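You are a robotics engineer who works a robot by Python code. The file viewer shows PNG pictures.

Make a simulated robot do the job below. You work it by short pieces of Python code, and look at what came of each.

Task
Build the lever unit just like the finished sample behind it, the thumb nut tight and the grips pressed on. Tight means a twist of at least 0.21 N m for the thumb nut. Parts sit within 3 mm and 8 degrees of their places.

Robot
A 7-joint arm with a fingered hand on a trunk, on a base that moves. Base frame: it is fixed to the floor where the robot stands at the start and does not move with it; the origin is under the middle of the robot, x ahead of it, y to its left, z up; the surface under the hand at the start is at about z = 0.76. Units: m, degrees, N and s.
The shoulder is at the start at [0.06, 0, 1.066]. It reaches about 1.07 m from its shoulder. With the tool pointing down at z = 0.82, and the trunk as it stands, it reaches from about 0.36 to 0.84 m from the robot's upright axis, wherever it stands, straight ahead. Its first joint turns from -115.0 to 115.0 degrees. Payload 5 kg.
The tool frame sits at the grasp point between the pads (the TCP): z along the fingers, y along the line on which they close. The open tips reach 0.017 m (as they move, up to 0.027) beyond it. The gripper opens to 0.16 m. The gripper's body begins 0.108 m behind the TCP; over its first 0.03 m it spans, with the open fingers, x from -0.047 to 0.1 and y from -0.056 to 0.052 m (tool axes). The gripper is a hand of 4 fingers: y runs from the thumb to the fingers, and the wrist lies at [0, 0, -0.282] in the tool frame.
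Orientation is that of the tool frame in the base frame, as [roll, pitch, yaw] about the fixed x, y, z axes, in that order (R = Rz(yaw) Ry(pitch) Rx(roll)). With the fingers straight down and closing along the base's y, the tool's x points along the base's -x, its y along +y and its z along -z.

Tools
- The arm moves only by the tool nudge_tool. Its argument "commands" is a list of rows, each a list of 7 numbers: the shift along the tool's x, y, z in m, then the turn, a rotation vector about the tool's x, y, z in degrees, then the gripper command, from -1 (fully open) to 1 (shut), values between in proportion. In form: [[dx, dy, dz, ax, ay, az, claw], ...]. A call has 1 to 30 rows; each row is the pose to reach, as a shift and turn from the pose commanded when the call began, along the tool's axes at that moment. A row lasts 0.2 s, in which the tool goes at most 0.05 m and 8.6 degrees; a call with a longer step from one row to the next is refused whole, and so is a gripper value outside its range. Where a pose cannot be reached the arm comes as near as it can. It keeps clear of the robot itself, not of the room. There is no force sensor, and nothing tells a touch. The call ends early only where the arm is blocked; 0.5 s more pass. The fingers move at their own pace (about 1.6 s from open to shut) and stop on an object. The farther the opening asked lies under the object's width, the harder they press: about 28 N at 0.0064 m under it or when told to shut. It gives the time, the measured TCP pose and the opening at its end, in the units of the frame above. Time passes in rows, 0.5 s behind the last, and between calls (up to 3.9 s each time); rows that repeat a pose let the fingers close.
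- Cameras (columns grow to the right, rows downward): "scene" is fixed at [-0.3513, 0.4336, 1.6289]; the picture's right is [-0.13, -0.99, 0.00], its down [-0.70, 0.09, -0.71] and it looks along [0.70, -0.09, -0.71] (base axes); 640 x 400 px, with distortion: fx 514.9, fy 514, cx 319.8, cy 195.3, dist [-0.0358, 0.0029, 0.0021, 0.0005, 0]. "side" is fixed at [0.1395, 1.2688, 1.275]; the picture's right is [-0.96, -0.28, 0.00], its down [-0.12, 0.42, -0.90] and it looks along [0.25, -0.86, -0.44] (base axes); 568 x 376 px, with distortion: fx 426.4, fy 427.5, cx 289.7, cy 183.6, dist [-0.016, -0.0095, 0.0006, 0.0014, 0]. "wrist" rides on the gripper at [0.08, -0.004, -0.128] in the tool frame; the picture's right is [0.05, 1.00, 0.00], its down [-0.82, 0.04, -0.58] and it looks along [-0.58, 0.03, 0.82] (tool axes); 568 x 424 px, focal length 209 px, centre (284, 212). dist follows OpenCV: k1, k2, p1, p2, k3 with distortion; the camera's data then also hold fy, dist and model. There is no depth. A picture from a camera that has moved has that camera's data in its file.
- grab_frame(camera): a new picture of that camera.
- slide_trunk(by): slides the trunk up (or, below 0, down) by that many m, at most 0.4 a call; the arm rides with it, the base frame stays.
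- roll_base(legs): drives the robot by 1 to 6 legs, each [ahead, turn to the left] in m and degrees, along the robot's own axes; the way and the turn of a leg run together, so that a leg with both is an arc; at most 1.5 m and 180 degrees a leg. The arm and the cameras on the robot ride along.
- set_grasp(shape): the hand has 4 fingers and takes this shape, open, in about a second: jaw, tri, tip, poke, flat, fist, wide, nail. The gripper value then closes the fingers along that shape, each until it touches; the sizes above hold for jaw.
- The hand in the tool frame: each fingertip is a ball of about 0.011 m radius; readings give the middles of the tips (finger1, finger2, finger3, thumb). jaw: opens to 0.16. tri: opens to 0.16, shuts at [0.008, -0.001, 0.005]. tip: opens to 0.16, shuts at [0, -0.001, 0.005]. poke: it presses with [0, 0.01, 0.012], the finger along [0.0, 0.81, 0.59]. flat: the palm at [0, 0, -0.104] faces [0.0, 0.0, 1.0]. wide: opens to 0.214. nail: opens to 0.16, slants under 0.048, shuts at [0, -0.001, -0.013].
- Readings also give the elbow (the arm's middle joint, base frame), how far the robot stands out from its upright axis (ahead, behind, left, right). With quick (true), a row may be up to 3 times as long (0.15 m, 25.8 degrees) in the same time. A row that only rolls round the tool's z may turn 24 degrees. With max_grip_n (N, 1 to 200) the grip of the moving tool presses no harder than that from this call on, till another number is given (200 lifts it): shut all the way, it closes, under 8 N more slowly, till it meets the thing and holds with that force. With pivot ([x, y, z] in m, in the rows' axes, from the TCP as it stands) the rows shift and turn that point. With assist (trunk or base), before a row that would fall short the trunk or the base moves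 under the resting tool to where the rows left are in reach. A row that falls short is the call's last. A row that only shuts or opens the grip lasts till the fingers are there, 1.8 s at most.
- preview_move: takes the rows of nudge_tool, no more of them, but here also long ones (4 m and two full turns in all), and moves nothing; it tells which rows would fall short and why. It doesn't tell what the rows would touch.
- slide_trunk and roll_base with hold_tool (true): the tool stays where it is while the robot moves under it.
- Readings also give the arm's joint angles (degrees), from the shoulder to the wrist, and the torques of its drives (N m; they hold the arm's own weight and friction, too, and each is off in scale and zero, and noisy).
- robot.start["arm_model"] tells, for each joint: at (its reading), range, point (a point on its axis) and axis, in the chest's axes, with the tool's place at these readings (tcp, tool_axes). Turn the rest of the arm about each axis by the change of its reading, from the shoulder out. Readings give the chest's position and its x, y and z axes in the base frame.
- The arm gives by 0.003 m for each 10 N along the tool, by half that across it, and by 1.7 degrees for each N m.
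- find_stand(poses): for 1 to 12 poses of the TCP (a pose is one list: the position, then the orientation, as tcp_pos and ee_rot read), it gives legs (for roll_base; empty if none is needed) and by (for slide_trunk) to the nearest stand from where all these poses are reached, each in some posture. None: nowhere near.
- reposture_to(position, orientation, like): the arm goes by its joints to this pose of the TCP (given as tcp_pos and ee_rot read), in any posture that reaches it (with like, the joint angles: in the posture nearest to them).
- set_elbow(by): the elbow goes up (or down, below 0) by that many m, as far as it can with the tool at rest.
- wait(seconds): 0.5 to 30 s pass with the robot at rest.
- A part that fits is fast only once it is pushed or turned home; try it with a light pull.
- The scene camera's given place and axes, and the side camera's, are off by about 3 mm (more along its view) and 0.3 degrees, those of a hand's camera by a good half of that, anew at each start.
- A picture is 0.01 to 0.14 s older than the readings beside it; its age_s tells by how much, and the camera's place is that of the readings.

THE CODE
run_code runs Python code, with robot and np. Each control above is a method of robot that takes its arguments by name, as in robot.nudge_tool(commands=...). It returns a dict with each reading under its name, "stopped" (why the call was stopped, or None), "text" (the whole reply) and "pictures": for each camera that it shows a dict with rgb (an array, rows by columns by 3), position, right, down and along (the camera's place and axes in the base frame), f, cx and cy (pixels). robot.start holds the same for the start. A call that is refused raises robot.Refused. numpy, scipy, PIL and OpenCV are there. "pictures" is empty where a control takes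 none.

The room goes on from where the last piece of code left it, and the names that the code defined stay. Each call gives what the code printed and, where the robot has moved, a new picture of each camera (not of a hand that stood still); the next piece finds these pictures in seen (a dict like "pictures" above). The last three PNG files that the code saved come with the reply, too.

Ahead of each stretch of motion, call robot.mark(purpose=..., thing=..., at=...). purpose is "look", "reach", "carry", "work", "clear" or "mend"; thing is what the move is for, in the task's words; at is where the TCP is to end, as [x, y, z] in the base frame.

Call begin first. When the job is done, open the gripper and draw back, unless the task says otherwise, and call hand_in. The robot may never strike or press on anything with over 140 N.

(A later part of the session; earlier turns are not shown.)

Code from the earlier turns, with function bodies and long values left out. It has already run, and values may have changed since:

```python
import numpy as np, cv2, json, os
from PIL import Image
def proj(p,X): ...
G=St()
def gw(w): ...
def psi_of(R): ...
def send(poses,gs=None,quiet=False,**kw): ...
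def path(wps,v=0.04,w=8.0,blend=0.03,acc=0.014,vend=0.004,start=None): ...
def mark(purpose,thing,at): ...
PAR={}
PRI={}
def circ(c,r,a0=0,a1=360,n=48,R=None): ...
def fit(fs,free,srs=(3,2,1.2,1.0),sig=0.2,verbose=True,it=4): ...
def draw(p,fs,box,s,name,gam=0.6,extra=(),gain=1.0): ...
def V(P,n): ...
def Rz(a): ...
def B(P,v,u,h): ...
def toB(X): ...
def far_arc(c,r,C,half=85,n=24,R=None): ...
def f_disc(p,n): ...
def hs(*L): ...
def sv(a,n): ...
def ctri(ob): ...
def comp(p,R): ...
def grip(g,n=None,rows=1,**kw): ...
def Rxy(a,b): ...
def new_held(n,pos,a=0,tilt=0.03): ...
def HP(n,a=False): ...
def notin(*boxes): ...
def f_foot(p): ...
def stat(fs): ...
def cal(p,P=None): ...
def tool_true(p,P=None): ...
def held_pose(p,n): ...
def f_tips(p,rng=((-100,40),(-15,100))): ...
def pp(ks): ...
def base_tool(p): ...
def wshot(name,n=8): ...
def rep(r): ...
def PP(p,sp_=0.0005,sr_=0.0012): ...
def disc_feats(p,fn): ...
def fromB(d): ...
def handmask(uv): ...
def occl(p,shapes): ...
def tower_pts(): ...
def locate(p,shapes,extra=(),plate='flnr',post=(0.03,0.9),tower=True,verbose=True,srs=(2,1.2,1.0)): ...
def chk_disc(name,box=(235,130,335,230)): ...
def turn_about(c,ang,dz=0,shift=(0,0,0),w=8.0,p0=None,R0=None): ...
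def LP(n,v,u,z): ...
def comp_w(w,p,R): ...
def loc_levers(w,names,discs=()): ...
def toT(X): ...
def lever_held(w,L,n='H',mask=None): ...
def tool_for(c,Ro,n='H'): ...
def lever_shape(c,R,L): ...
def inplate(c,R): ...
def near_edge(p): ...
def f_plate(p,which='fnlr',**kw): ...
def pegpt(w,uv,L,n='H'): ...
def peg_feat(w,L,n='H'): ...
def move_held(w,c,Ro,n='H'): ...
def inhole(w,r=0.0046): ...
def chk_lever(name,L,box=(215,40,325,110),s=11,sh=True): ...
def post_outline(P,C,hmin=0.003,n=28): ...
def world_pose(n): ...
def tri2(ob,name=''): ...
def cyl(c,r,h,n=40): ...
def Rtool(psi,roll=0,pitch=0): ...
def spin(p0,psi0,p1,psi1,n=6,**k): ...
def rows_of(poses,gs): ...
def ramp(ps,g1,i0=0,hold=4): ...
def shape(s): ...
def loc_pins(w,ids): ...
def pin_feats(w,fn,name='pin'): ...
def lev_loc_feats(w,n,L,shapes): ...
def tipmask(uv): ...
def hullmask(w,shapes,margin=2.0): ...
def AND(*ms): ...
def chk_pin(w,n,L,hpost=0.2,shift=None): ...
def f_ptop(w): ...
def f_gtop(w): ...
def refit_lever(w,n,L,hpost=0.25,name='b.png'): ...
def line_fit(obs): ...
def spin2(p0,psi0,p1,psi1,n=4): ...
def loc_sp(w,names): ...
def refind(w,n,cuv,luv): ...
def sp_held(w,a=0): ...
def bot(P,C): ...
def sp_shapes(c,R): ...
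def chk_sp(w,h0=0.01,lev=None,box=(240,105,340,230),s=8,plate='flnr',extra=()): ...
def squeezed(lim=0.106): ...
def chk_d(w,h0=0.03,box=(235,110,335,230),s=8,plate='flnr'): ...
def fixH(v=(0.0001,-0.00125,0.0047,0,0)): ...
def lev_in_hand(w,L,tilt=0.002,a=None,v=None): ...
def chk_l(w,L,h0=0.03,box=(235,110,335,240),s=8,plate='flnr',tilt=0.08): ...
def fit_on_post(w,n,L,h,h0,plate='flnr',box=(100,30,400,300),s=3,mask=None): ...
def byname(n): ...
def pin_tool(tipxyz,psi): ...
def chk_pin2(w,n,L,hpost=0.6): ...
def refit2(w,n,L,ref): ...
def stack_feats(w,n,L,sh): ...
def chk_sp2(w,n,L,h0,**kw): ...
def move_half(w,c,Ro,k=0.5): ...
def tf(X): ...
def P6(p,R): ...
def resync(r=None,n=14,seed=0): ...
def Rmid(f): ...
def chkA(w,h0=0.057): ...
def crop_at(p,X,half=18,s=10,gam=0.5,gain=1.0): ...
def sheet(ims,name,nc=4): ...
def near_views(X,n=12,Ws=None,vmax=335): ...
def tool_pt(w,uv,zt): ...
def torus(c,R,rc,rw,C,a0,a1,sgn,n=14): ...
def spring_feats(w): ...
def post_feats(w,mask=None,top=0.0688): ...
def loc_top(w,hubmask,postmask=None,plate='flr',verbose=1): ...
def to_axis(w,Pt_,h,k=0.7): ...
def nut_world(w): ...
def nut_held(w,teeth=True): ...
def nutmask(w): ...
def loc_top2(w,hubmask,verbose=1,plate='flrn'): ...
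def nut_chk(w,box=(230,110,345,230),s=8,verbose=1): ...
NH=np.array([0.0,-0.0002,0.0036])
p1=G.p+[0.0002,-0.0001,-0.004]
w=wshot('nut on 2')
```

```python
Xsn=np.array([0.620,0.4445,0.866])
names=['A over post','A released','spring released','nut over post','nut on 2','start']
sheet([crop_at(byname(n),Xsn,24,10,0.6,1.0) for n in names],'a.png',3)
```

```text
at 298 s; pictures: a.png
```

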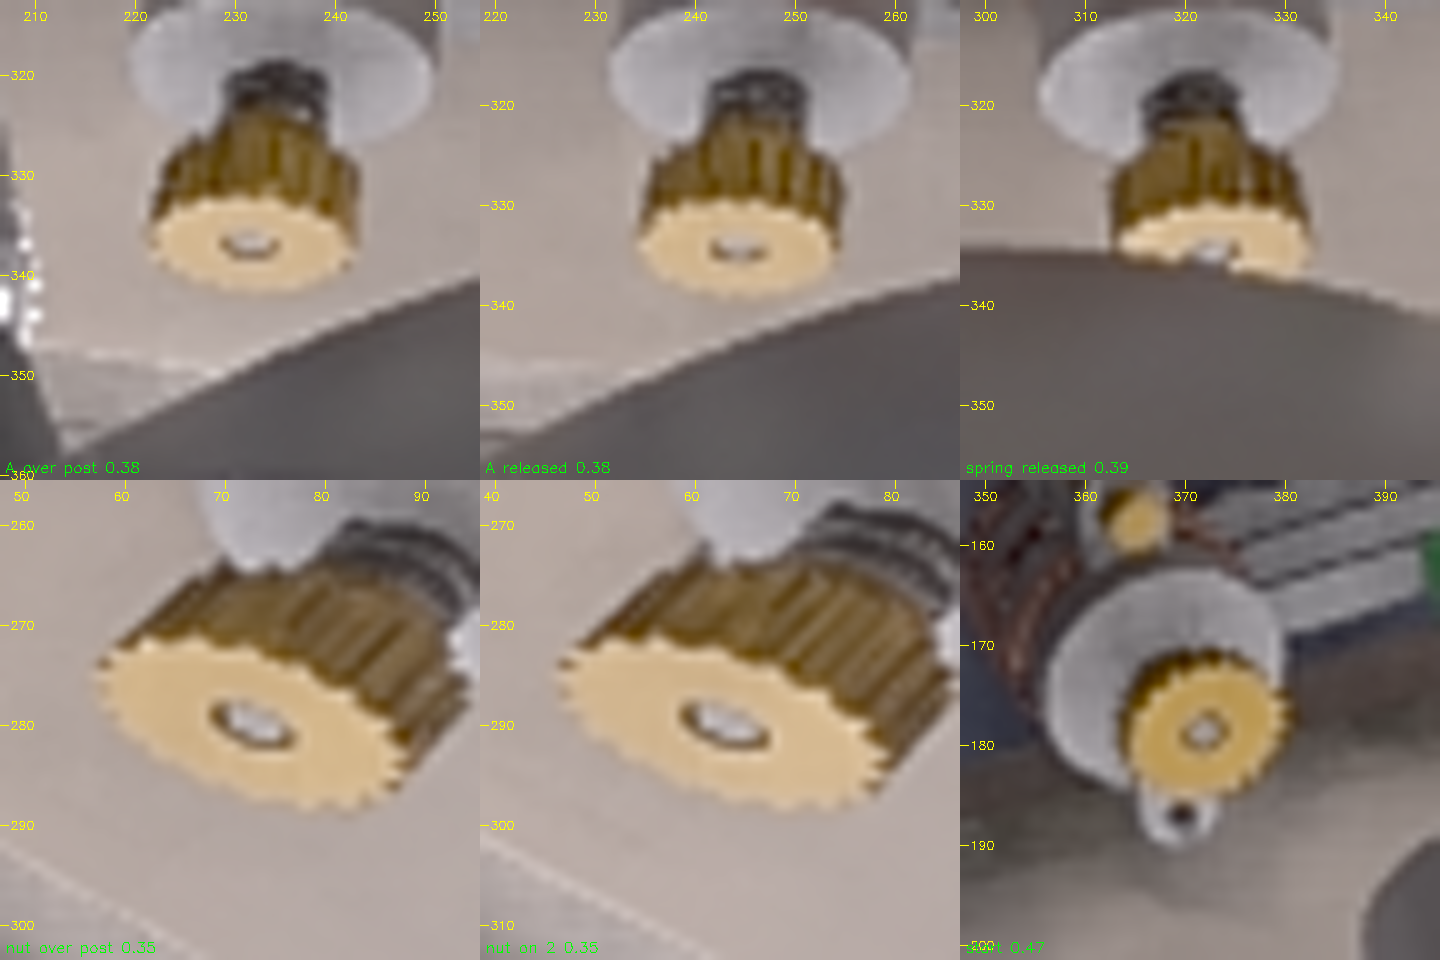

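```python
p1=G.p+[0.0003,-0.0001,-0.0035]
r=send(path([(p1,G.R.copy(),0.002)],v=0.002,blend=0,vend=0.001))
w=wshot('nut on 3'); PAR['Hz']=0.0036; nut_chk(w,box=(245,150,325,225),s=12)
print(proj(cal(w),[held_pose(w,'H')(PAR)[0]]))
```

```text
t 298.2 stopped None tcp [0.3694 0.3321 0.8732] err mm [-0.49  0.52  0.77] rot err [-0.12 -0.06  0.18] psi 84.18 w 0.0265
  tips [[0.0302, 0.1035, 0.0014], [-0.0001, 0.0235, 0.0062], [-0.0308, 0.0954, 0.004], [-0.0001, -0.0257, 0.0043]]
  q [57.4, 14.8, 32.4, 128.2, -24.7, 46.4, -159.9] tau [0.56, -14.33, 0.52, -4.61, -0.43, 0.36, -0.06] chest z 1.0658
Hx=0.26±0.44  Hy=-0.44±0.05  Hz=3.33±0.73
nut on 3_dx=-0.20±0.07  nut on 3_dy=0.06±0.06  nut on 3_dz=-0.67±0.20  nut on 3_rx=-0.33±1.05  nut on 3_ry=0.16±1.02  nut on 3_rz=-1.42±0.85
nut on 3/plf n13 0.09(0.08); nut on 3/pll n0 0.00(0.00); nut on 3/plr n19 0.40(0.23); nut on 3/pln n15 0.26(-0.24); nut on 3/ttoptu0 n10 0.03(-0.01); nut on 3/ttoptu1 n10 0.04(-0.02); nut on 3/ttopv1 n6 1.11(1.11); nut on 3/ttopv-1 n6 0.08(0.02); nut on 3/Ahub n22 0.17(-0.10); nut on 3/Alug n0 0.00(0.00)
true-cmd [-0.6864  0.5859  0.1045]
nut top [-0.07 -0.06 98.96] bottom [-0.06 -0.1  82.96]
[[284.0246 196.4953]]
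at 298 s; pictures: scene, wrist, side, a.png
```

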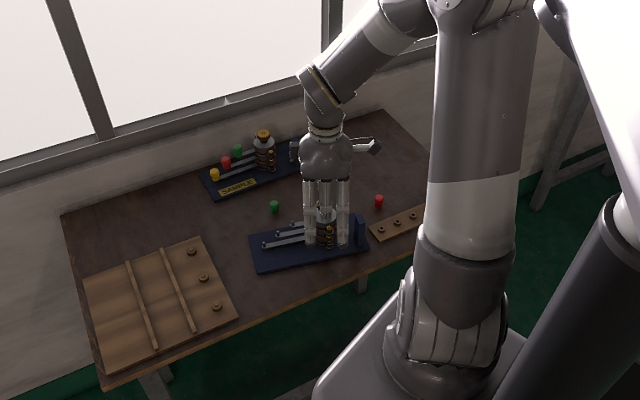

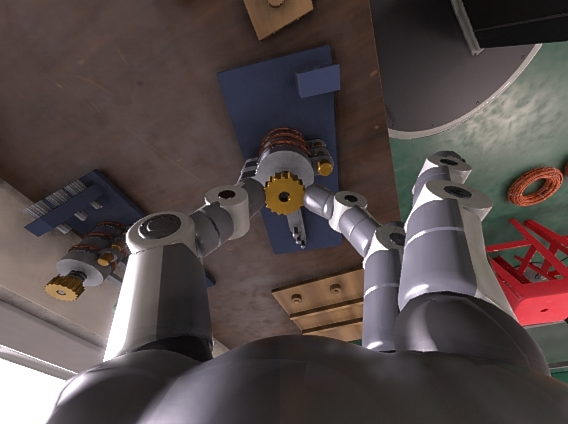

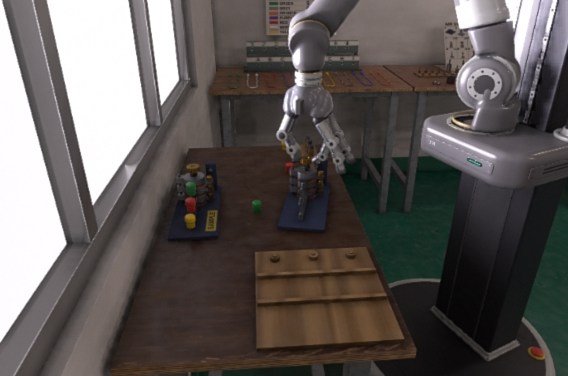

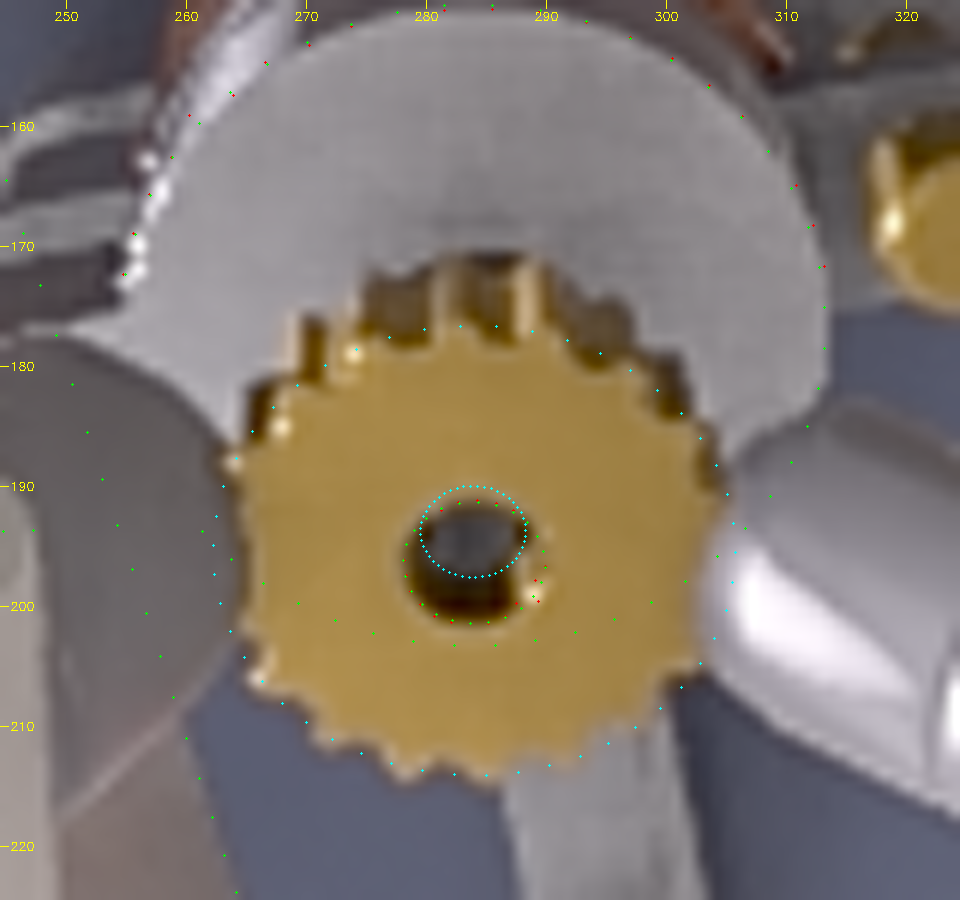

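```python
def roll_steps(ang,wmax=22.0):
    a=abs(ang); n=2
    while True:
        s=np.minimum(np.minimum(np.arange(1,n+1)*8.0,np.arange(n,0,-1)*8.0),wmax)
        if s.sum()>=a: break
        n+=1
    return np.sign(ang)*np.cumsum(s*a/s.sum())
def roll_poses(ang,dz=0,wmax=22.0):
    ps0=psi_of(G.R); A=roll_steps(ang,wmax)
    return [(G.p+[0,0,dz*a/ang],Rz(np.radians(a))@G.R) for a in A]
ps=roll_poses(-324,-0.0011); print(len(ps)); print(np.round(rows_of(ps,[1]*len(ps)),4))
r=robot.preview_move(commands=rows_of(ps,[1]*len(ps))); print(r['text'])
```

```text
17
[[  0.      -0.       0.       0.      -0.       7.7605   1.    ]
 [  0.      -0.       0.0001   0.      -0.      23.2814   1.    ]
 [  0.      -0.       0.0002  -0.      -0.      44.6228   1.    ]
 [  0.      -0.       0.0002   0.      -0.      65.9641   1.    ]
 [  0.      -0.       0.0003  -0.      -0.      87.3054   1.    ]
 [  0.      -0.       0.0004   0.      -0.     108.6467   1.    ]
 [  0.      -0.       0.0004   0.      -0.     129.988    1.    ]
 [  0.      -0.       0.0005   0.      -0.     151.3293   1.    ]
 [  0.      -0.       0.0006  -0.      -0.     172.6707   1.    ]
 [  0.      -0.       0.0007  -0.      -0.     194.012    1.    ]
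 [  0.      -0.       0.0007   0.      -0.     215.3533   1.    ]
 [  0.      -0.       0.0008   0.      -0.     236.6946   1.    ]
 [  0.      -0.       0.0009  -0.      -0.     258.0359   1.    ]
 [  0.      -0.       0.0009   0.      -0.     279.3772   1.    ]
 [  0.      -0.       0.001    0.      -0.     300.7186   1.    ]
 [  0.      -0.       0.0011  -0.      -0.     316.2395   1.    ]
 [  0.      -0.       0.0011  -0.      -0.     324.       1.    ]]
every row is in reach
fingertips at the last pose, as now bent (base frame): [[0.296, 0.254, 0.87], [0.35, 0.32, 0.866], [0.273, 0.31, 0.868], [0.392, 0.344, 0.868]]
at 298 s; pictures: scene, wrist, side
```

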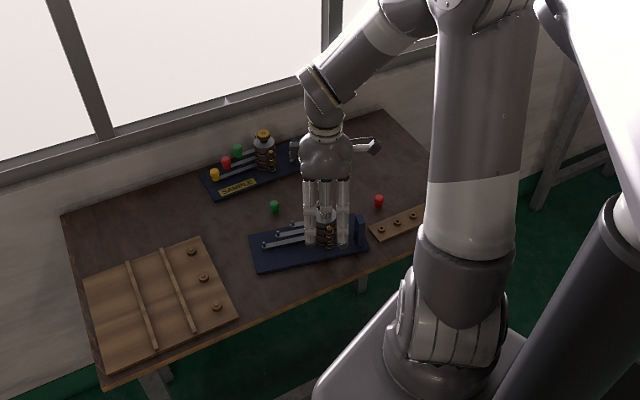

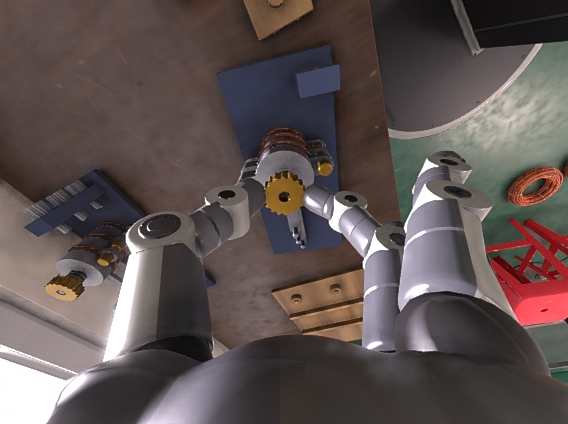

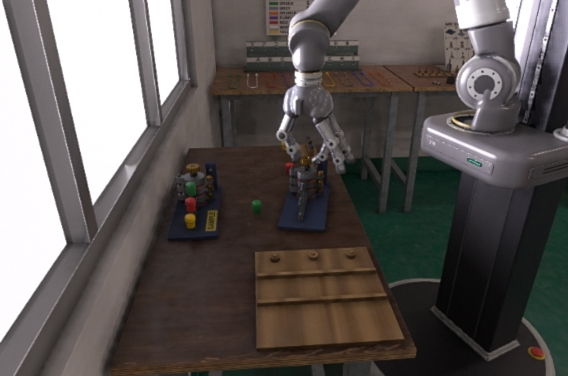

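```python
mark('work','thumb nut',G.p+[0,0,-0.001])
ps=roll_poses(-324,-0.0011,18.0)
try: r=send(ps)
except robot.Refused as e:
    print('refused',e); ps=roll_poses(-324,0,18.0); r=send(ps)
w=wshot('nut stroke 1'); PAR['Hz']=0.0036; nut_chk(w,box=(245,150,325,225),s=12)
print(proj(cal(w),[held_pose(w,'H')(PAR)[0]]))
```

```text
t 302.6 stopped None tcp [0.3689 0.3325 0.8718] err mm [-1.03  0.91  0.41] rot err [ 0.32 -0.14 -0.09] psi 119.91 w 0.026
  tips [[0.0302, 0.1035, 0.0014], [-0.0001, 0.0235, 0.0062], [-0.0308, 0.0954, 0.004], [-0.0006, -0.0263, 0.0046]]
  q [8.2, 13.5, -21.1, 128.5, -3.8, 45.2, 145.7] tau [1.55, -15.36, -3.54, -4.64, -0.7, 0.1, -0.03] chest z 1.0654
Hx=-0.13±0.43  Hy=-0.60±0.05  Hz=3.92±0.72
nut stroke 1_dx=0.25±0.07  nut stroke 1_dy=-0.31±0.06  nut stroke 1_dz=-1.00±0.15  nut stroke 1_rx=-0.27±1.00  nut stroke 1_ry=0.66±1.09  nut stroke 1_rz=-0.32±0.80
nut stroke 1/plf n17 0.47(-0.09); nut stroke 1/pll n0 0.00(0.00); nut stroke 1/plr n20 0.24(0.01); nut stroke 1/pln n9 0.47(-0.47); nut stroke 1/ttoptu0 n10 0.09(-0.09); nut stroke 1/ttoptu1 n10 0.05(-0.02); nut stroke 1/ttopv1 n6 0.20(-0.20); nut stroke 1/ttopv-1 n6 0.47(0.47); nut stroke 1/Ahub n17 0.16(0.11); nut stroke 1/Alug n12 0.05(-0.03)
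true-cmd [-0.7838  0.5986 -0.5877]
nut top [-0.01  0.7  96.59] bottom [ 0.03  0.78 80.59]
[[283.7786 196.5324]]
at 303 s; pictures: scene, wrist, side, a.png
```

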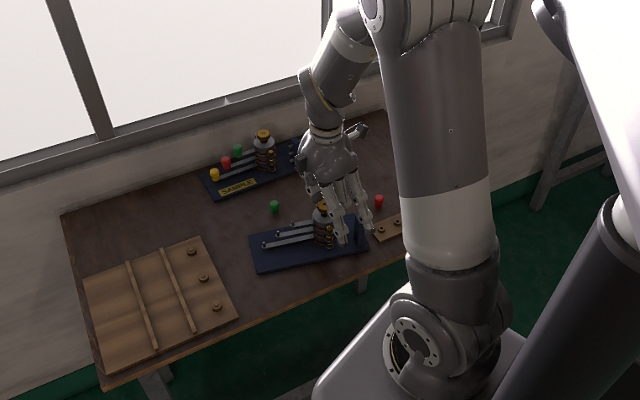

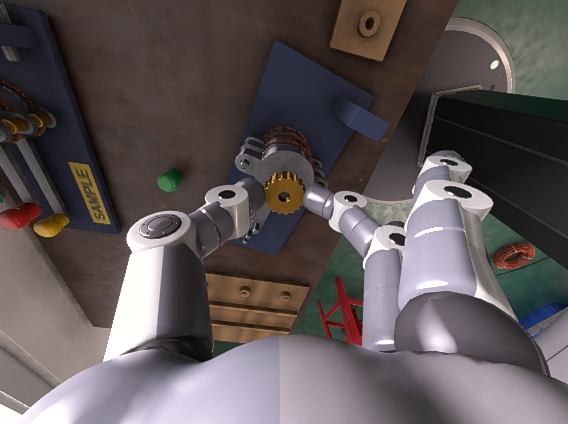

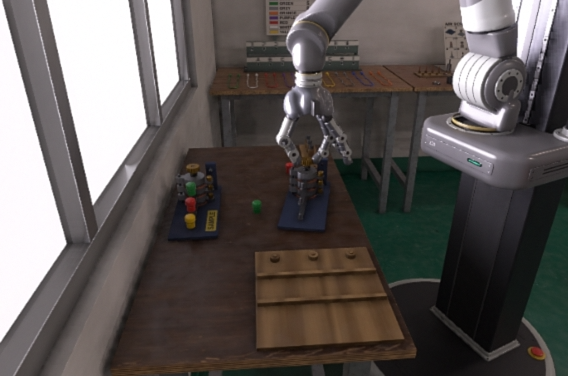

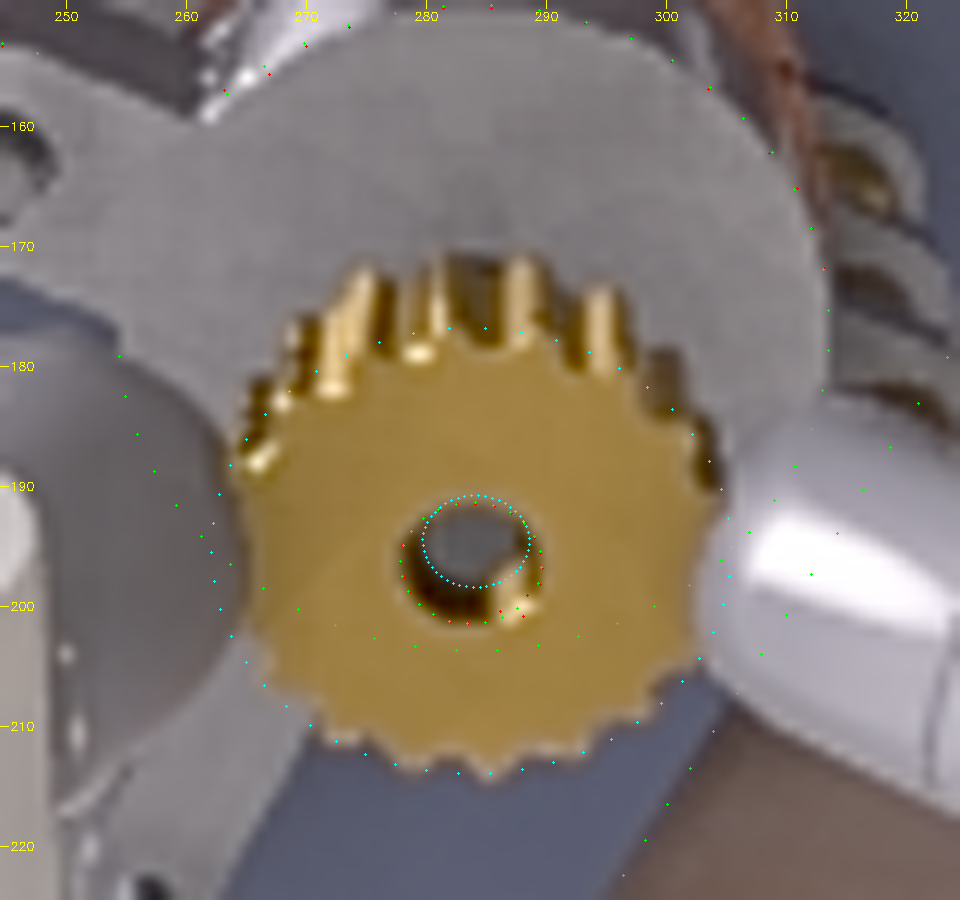

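```python
def back_swing(ang,dp=(0,0,0)):
    hold=[(G.p.copy(),G.R.copy())]*2
    A=roll_steps(ang,22.0); ps=[(G.p+np.array(dp)*a/ang,Rz(np.radians(a))@G.R) for a in A]
    gs=[gw(0.036),gw(0.044)]+[gw(0.044)]*(len(ps)-2)+[gw(0.040)]*2
    return send(hold+ps,gs)
mark('work','thumb nut',G.p)
r=back_swing(324)
w=wshot('nut back 1'); PAR['Hz']=0.0036; nut_chk(w,box=(245,150,325,225),s=12)
print(proj(cal(w),[held_pose(w,'H')(PAR)[0]]))
```

```text
t 307.9 stopped None tcp [0.3695 0.3318 0.8715] err mm [-0.39  0.22  0.1 ] rot err [0.13 0.04 0.29] psi 84.29 w 0.0396
  tips [[0.0297, 0.1252, -0.0144], [0.0002, 0.0301, 0.0059], [-0.0304, 0.1237, -0.0133], [0.0002, -0.0319, 0.005]]
  q [57.5, 14.9, 32.2, 128.2, -24.3, 46.2, -160.6] tau [-0.63, -14.97, 1.92, -5.49, 0.2, 0.32, -0.07] chest z 1.0655
Hx=-2.29±0.46  Hy=0.09±0.06  Hz=4.04±0.74
nut back 1_dx=0.31±0.06  nut back 1_dy=-1.45±0.06  nut back 1_dz=-0.32±0.20  nut back 1_rx=-0.05±1.04  nut back 1_ry=0.22±1.04  nut back 1_rz=-1.26±0.85
nut back 1/plf n12 0.12(0.03); nut back 1/pll n0 0.00(0.00); nut back 1/plr n20 0.32(-0.05); nut back 1/pln n14 0.26(-0.23); nut back 1/ttoptu0 n10 0.06(0.04); nut back 1/ttoptu1 n9 0.09(-0.00); nut back 1/ttopv1 n5 1.08(1.08); nut back 1/ttopv-1 n6 0.12(0.06); nut back 1/Ahub n22 0.15(-0.03); nut back 1/Alug n0 0.00(0.00)
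true-cmd [-0.0736 -1.2326 -0.2213]
nut top [ 0.37  0.68 96.84] bottom [ 0.36  0.71 80.84]
[[284.5546 198.9759]]
at 308 s; pictures: scene, wrist, side, a.png
```

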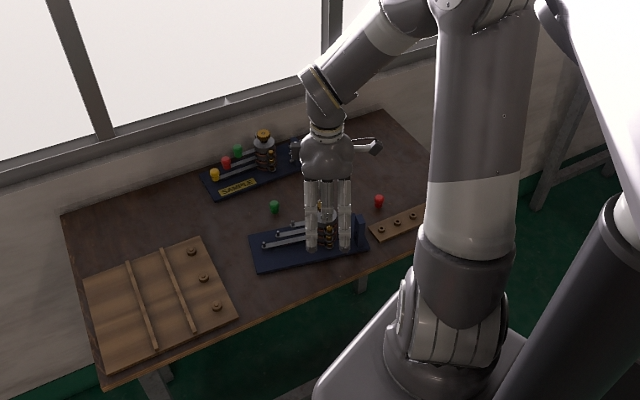

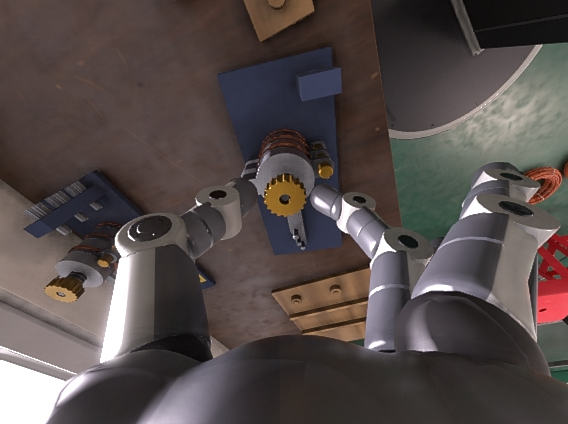

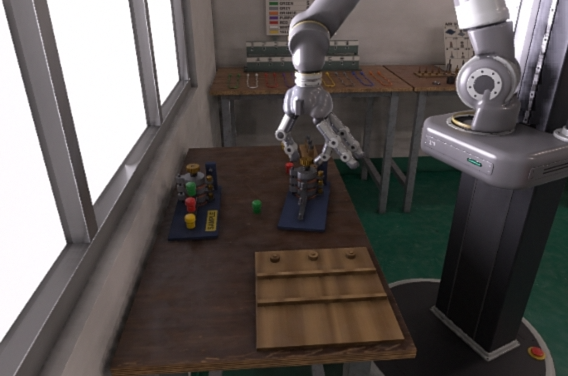

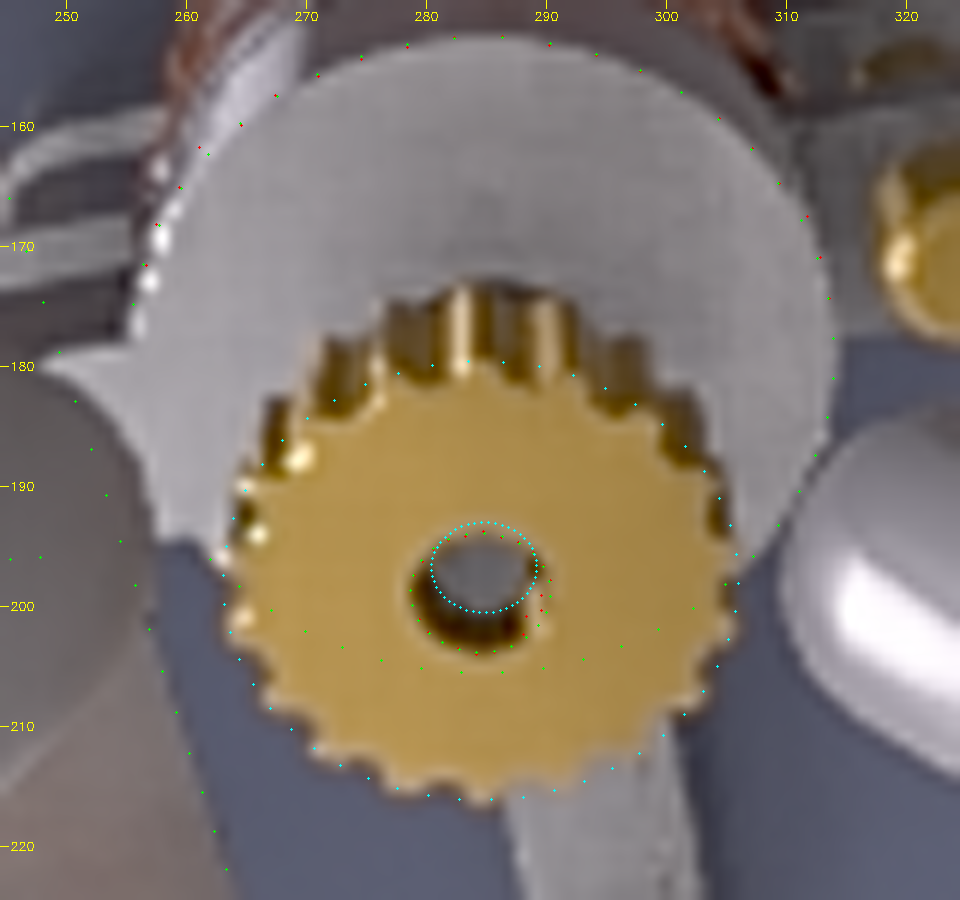

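```python
pc=G.p+G.R@[-0.0011,0,0]
def pinch_and_turn(pc,ang,dz,n=5,N=14,wmax=20.0):
    A=roll_steps(ang,wmax)
    ps=[(pc,G.R.copy())]*n+[(pc+[0,0,dz*a/ang],Rz(np.radians(a))@G.R) for a in A]
    return send(ps,1,max_grip_n=N)
mark('work','thumb nut',pc+[0,0,-0.001])
r=pinch_and_turn(pc,-334,-0.00115)
w=wshot('nut stroke 2'); PAR['Hz']=0.0036; nut_chk(w,box=(245,150,325,225),s=12)
print(proj(cal(w),[held_pose(w,'H')(PAR)[0]]))
```

```text
t 313.0 stopped None tcp [0.3693 0.3325 0.8704] err mm [-0.69 -0.16  0.22] rot err [ 0.02  0.22 -0.15] psi 109.85 w 0.0268
  tips [[0.0302, 0.0939, 0.0038], [-0.0003, 0.0242, 0.0056], [-0.0302, 0.0948, 0.0049], [-0.001, -0.0265, 0.0039]]
  q [8.3, 14.1, -21.1, 127.9, -3.9, 45.8, 155.5] tau [-1.53, -15.53, -0.32, -6.25, 0.64, 0.18, -0.03] chest z 1.0657
Hx=-0.44±0.44  Hy=0.02±0.05  Hz=3.45±0.72
nut stroke 2_dx=0.73±0.07  nut stroke 2_dy=-0.60±0.06  nut stroke 2_dz=-0.50±0.18  nut stroke 2_rx=-0.18±1.03  nut stroke 2_ry=0.92±1.07  nut stroke 2_rz=-0.81±0.78
nut stroke 2/plf n14 0.28(-0.09); nut stroke 2/pll n0 0.00(0.00); nut stroke 2/plr n20 0.28(-0.19); nut stroke 2/pln n10 0.49(-0.49); nut stroke 2/ttoptu0 n10 0.09(-0.07); nut stroke 2/ttoptu1 n10 0.07(-0.00); nut stroke 2/ttopv1 n6 0.16(-0.16); nut stroke 2/ttopv-1 n6 0.39(0.39); nut stroke 2/Ahub n18 0.12(0.03); nut stroke 2/Alug n7 0.15(0.07)
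true-cmd [ 0.0417 -0.7617 -0.2807]
nut top [ 0.24  0.37 96.21] bottom [ 0.16  0.39 80.21]
[[284.5953 197.2607]]
at 313 s; pictures: scene, wrist, side, a.png
```

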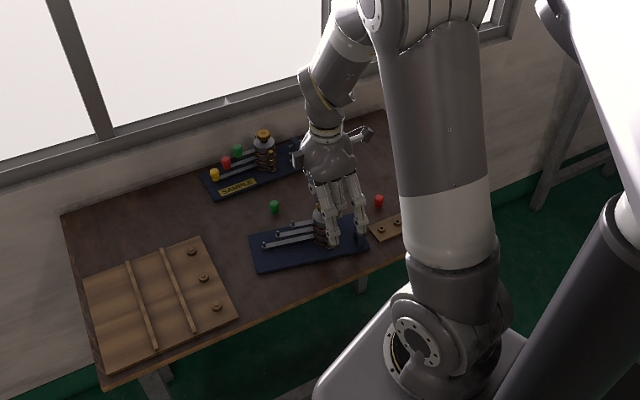

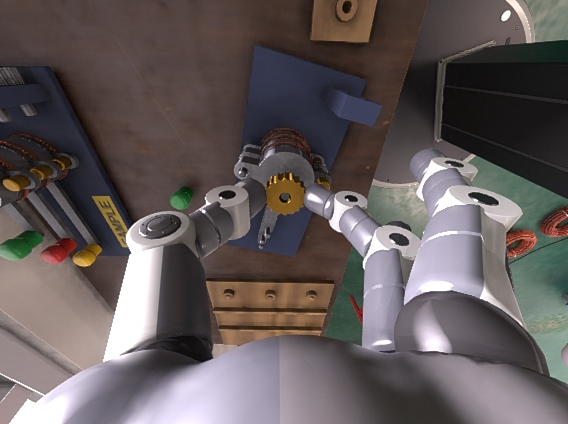

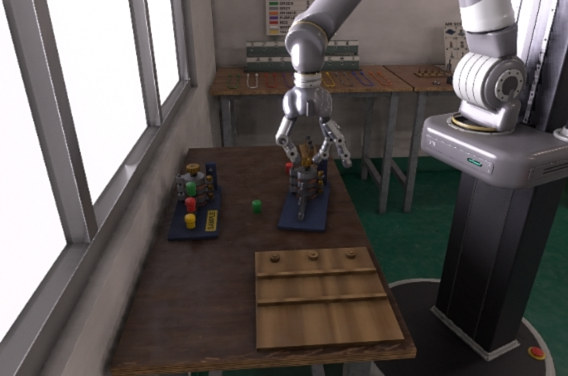

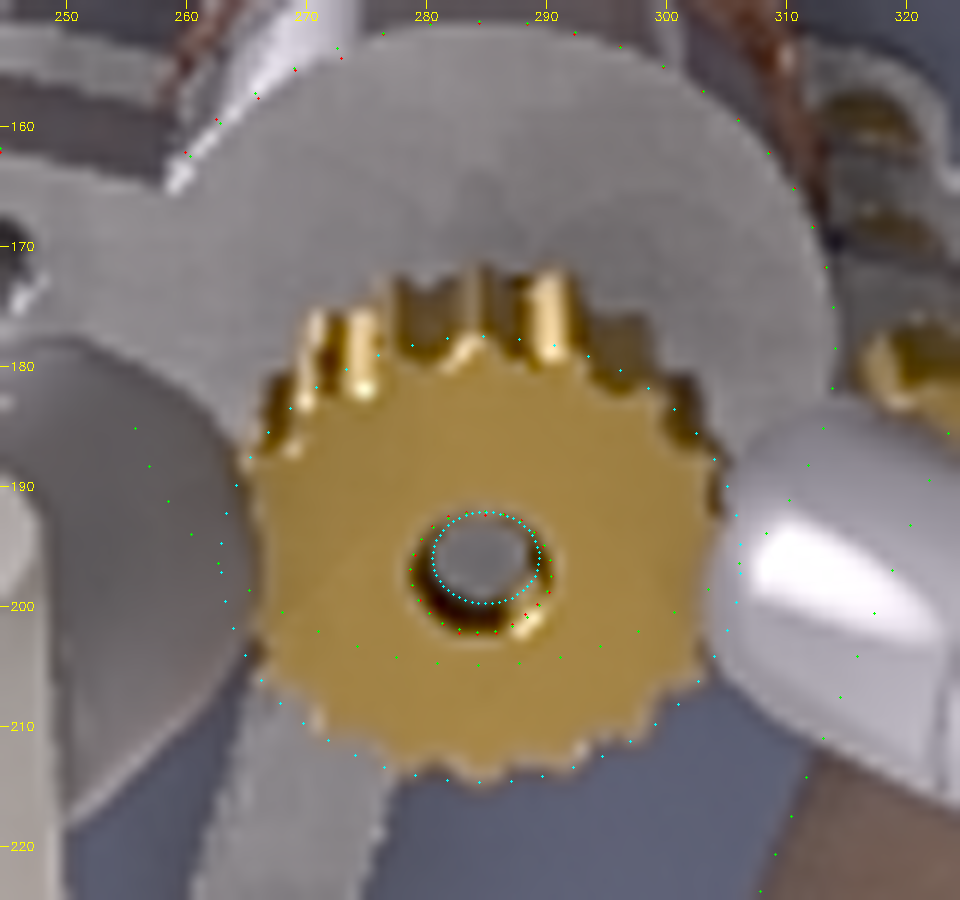

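```python
mark('work','thumb nut',G.p+[0,0,-0.001])
r=back_swing(334)
w=wshot('nut back 2'); PAR['Hz']=0.0036; nut_chk(w,box=(245,150,325,225),s=12,verbose=0); print(V(PAR,'H')*1e3)
Image.open('a.png').save('b.png')
x=PAR['Hx']+(PAR['Hz']-0.0035)*0.6; print('x',x*1e3)
pc=G.p+G.R@[np.clip(0.5*x,-0.001,0.001),0,0]
r=pinch_and_turn(pc,-167,-0.0005)
w=wshot('nut stroke 3a'); PAR['Hz']=0.0036; nut_chk(w,box=(245,150,325,225),s=12,verbose=0)
print(proj(cal(w),[held_pose(w,'H')(PAR)[0]]))
```

```text
t 318.1 stopped None tcp [0.3689 0.3329 0.8702] err mm [-1.11  0.29 -0.05] rot err [0.19 0.03 0.03] psi 84.03 w 0.039
  tips [[0.0304, 0.1249, -0.0155], [-0.0007, 0.0301, 0.0058], [-0.0303, 0.1248, -0.0154], [-0.0002, -0.0331, 0.0038]]
  q [56.9, 15.1, 31.8, 128.1, -24.3, 46.0, -160.1] tau [-0.31, -14.4, 1.37, -5.23, 0.19, 0.18, -0.11] chest z 1.0654
nut top [ 0.21  0.4  96.17] bottom [ 0.2   0.45 80.17]
[ 0.0694 -0.4137  3.3871]
x 0.0017043462549078798
t 322.1 stopped None tcp [0.3702 0.3315 0.8697] err mm [ 0.22 -1.12 -0.02] rot err [-0.13 -0.07 -0.58] psi -83.58 w 0.0267
  tips [[0.0304, 0.0957, 0.0039], [0.0002, 0.0231, 0.0061], [-0.03, 0.0939, 0.0047], [-0.0002, -0.0256, 0.0036]]
  q [31.6, 13.2, 4.2, 128.2, -13.4, 44.9, -1.8] tau [-1.74, -17.7, 1.31, -6.46, 0.7, -0.2, -0.13] chest z 1.0653
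nut top [ 0.23 -0.98 94.84] bottom [ 0.24 -1.02 78.84]
[[284.2917 197.2513]]
at 322 s; pictures: scene, wrist, side, b.png, a.png
```

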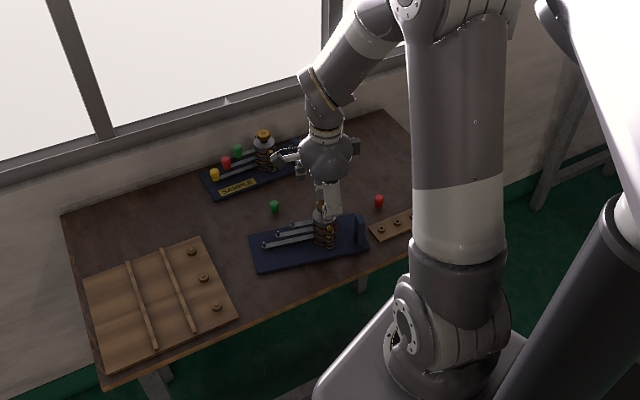

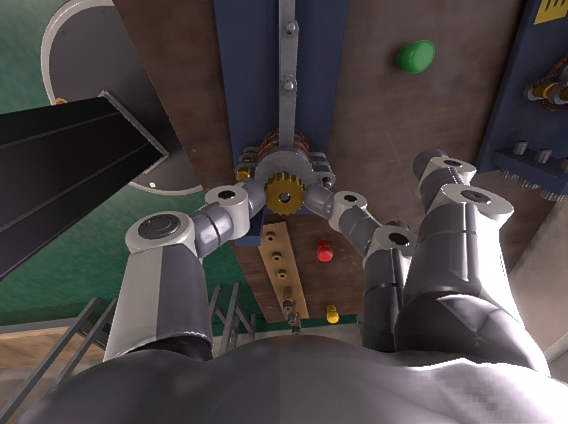

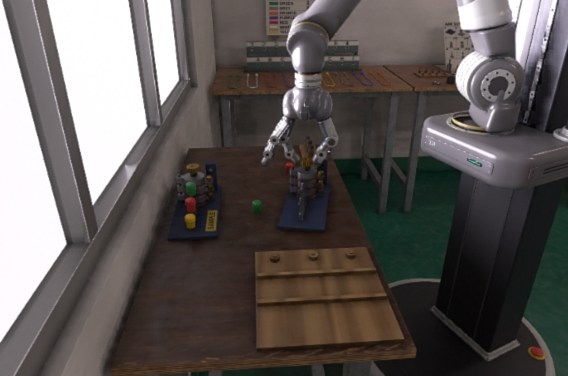

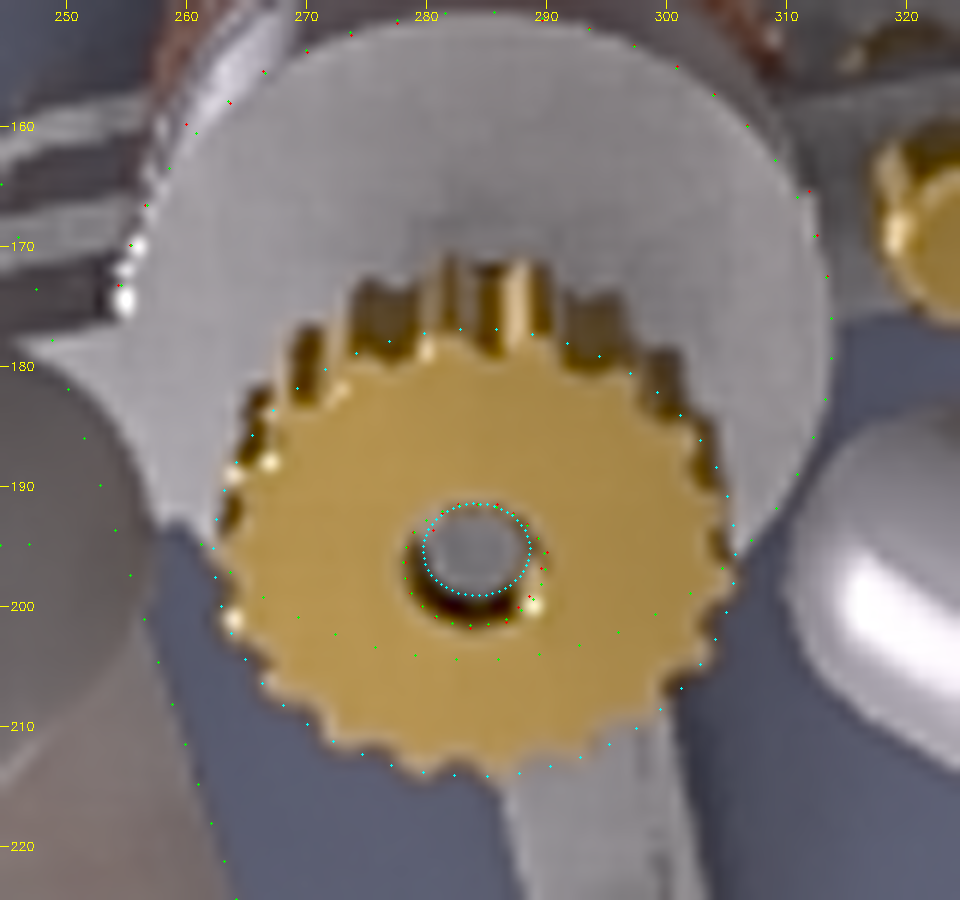

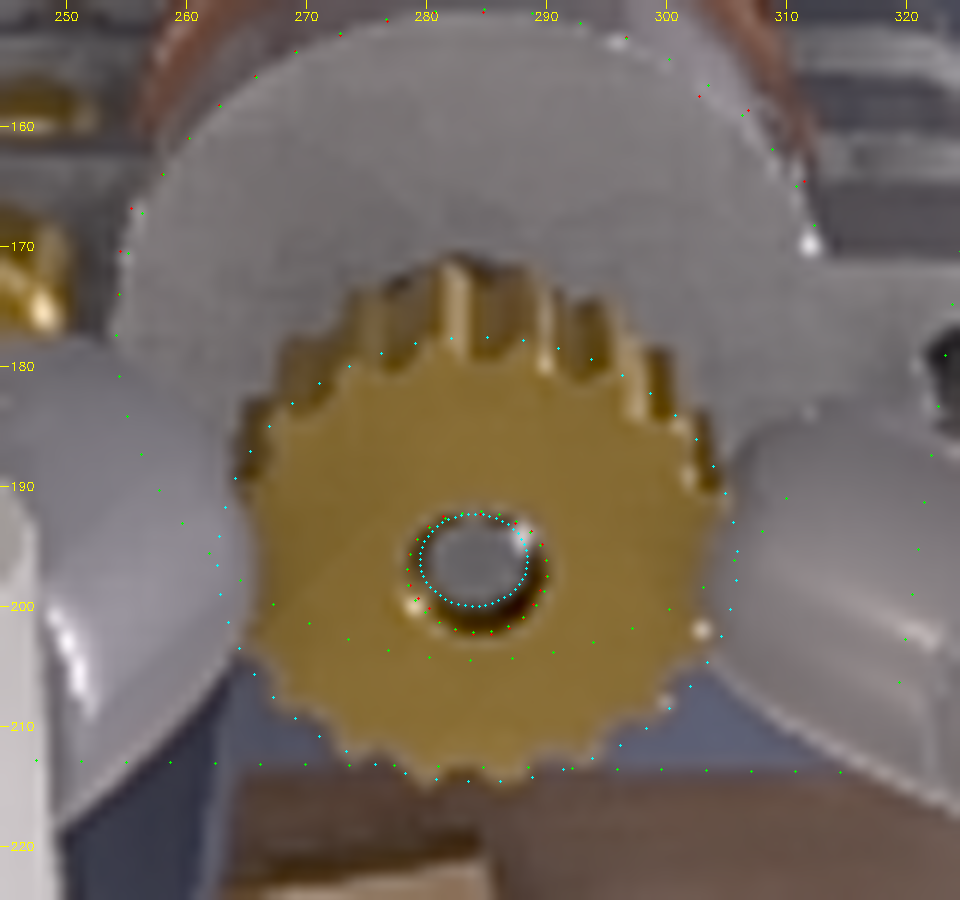

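```python
r=send(roll_poses(-167,-0.0005,18.0))
w=wshot('nut stroke 3b'); PAR['Hz']=0.0036; nut_chk(w,box=(245,150,325,225),s=12,verbose=0)
print(proj(cal(w),[held_pose(w,'H')(PAR)[0]]))
```

```text
t 324.6 stopped None tcp [0.3703 0.3323 0.869 ] err mm [ 0.34 -0.39 -0.25] rot err [-0.23  0.41 -0.3 ] psi 109.70 w 0.0266
  tips [[0.0304, 0.0957, 0.0039], [0.0003, 0.0241, 0.0053], [-0.03, 0.0939, 0.0047], [-0.0002, -0.0256, 0.0036]]
  q [7.2, 14.4, -22.1, 127.9, -3.7, 45.8, 155.6] tau [0.06, -16.04, -2.22, -7.41, -0.09, -0.67, -0.04] chest z 1.0652
nut top [ 0.21  0.61 94.85] bottom [ 0.08  0.57 78.86]
[[284.6757 197.347 ]]
at 325 s; pictures: scene, wrist, side, a.png
```

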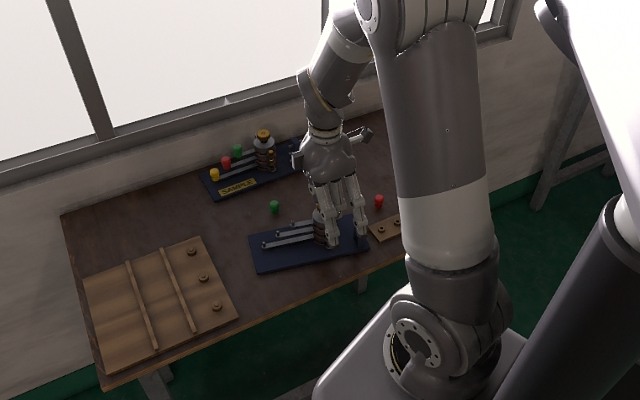

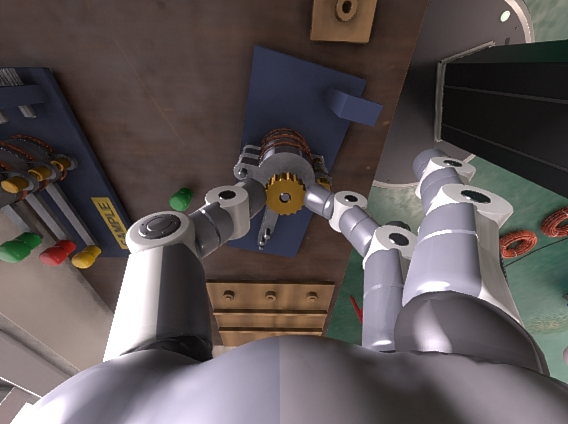

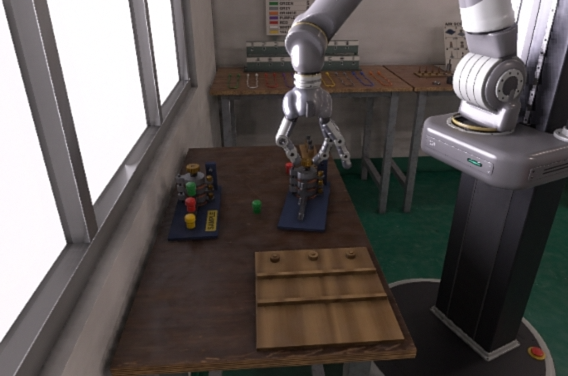

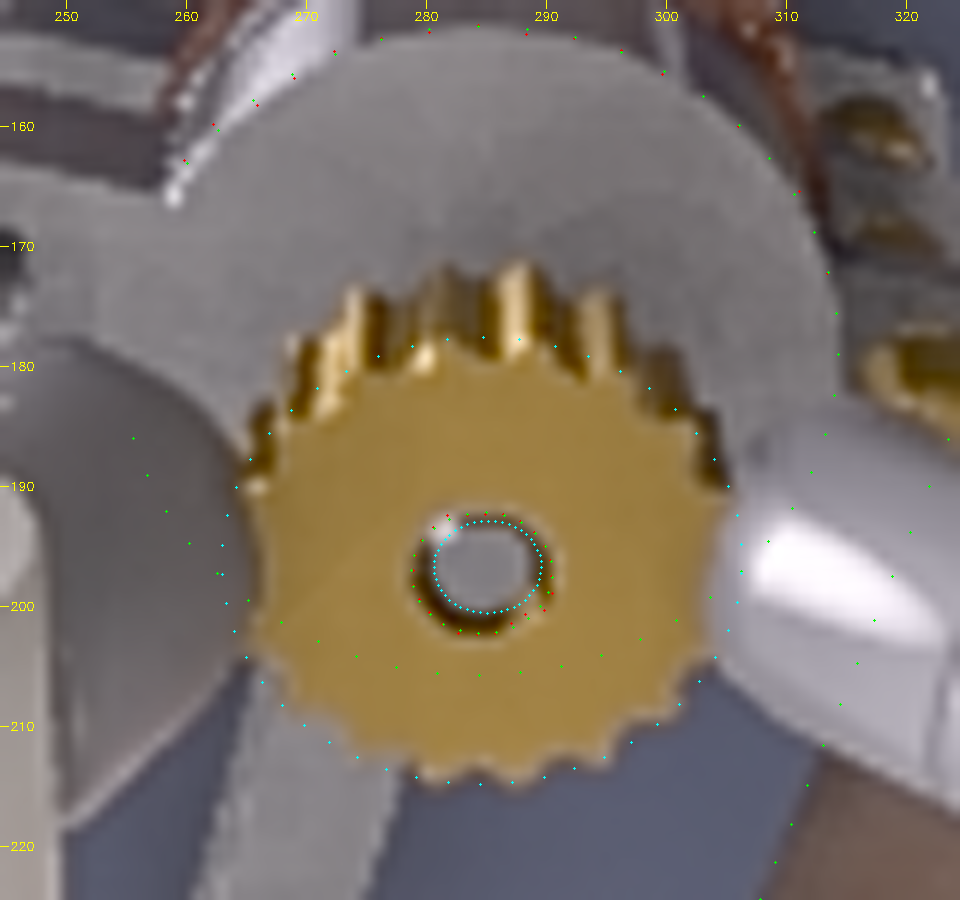

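```python
mark('work','thumb nut',G.p+[0,0,-0.0005])
r=back_swing(334)
w=wshot('nut back 3'); PAR['Hz']=0.0036; nut_chk(w,box=(245,150,325,225),s=12,verbose=0); print(V(PAR,'H')*1e3)
Image.open('a.png').save('b.png')
x=PAR['Hx']+(PAR['Hz']-0.0035)*0.6; print('x',x*1e3)
pc=G.p+G.R@[np.clip(0.4*x,-0.0008,0.0008),0,0]+[0,0,-0.0003]
r=pinch_and_turn(pc,-150,-0.0004,n=6,wmax=16)
w=wshot('nut stroke 4a'); PAR['Hz']=0.0036; nut_chk(w,box=(245,150,325,225),s=12,verbose=0)
print(proj(cal(w),[held_pose(w,'H')(PAR)[0]]))
```

```text
t 329.9 stopped None tcp [0.3705 0.3316 0.87  ] err mm [ 0.52 -1.05  0.82] rot err [-0.04 -0.13  0.42] psi 84.42 w 0.0389
  tips [[0.0302, 0.1202, -0.0108], [0.0001, 0.0301, 0.0065], [-0.0303, 0.1241, -0.0146], [-0.0001, -0.0329, 0.0039]]
  q [58.9, 15.5, 34.1, 128.3, -25.8, 45.9, -158.9] tau [-0.58, -15.0, 1.63, -4.92, 0.18, 0.13, -0.1] chest z 1.0653
nut top [ 0.3   0.41 95.03] bottom [ 0.33  0.39 79.03]
[-0.6138  0.2738  3.4917]
x -0.6188141105184745
t 334.3 stopped None tcp [0.3687 0.3326 0.8683] err mm [-1.36 -0.31 -0.17] rot err [-0.06  0.06 -0.34] psi -66.34 w 0.027
  tips [[0.03, 0.0946, 0.0037], [0.0007, 0.0234, 0.0066], [-0.0304, 0.0942, 0.0034], [-0.0002, -0.0249, 0.0039]]
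  q [33.9, 13.4, 6.7, 128.1, -14.3, 45.0, -18.4] tau [-1.9, -17.85, 1.58, -6.73, 0.77, -0.38, -0.1] chest z 1.0652
nut top [ 0.63 -0.59 94.29] bottom [ 0.59 -0.6  78.29]
[[284.6372 197.8793]]
at 334 s; pictures: scene, wrist, side, b.png, a.png
```

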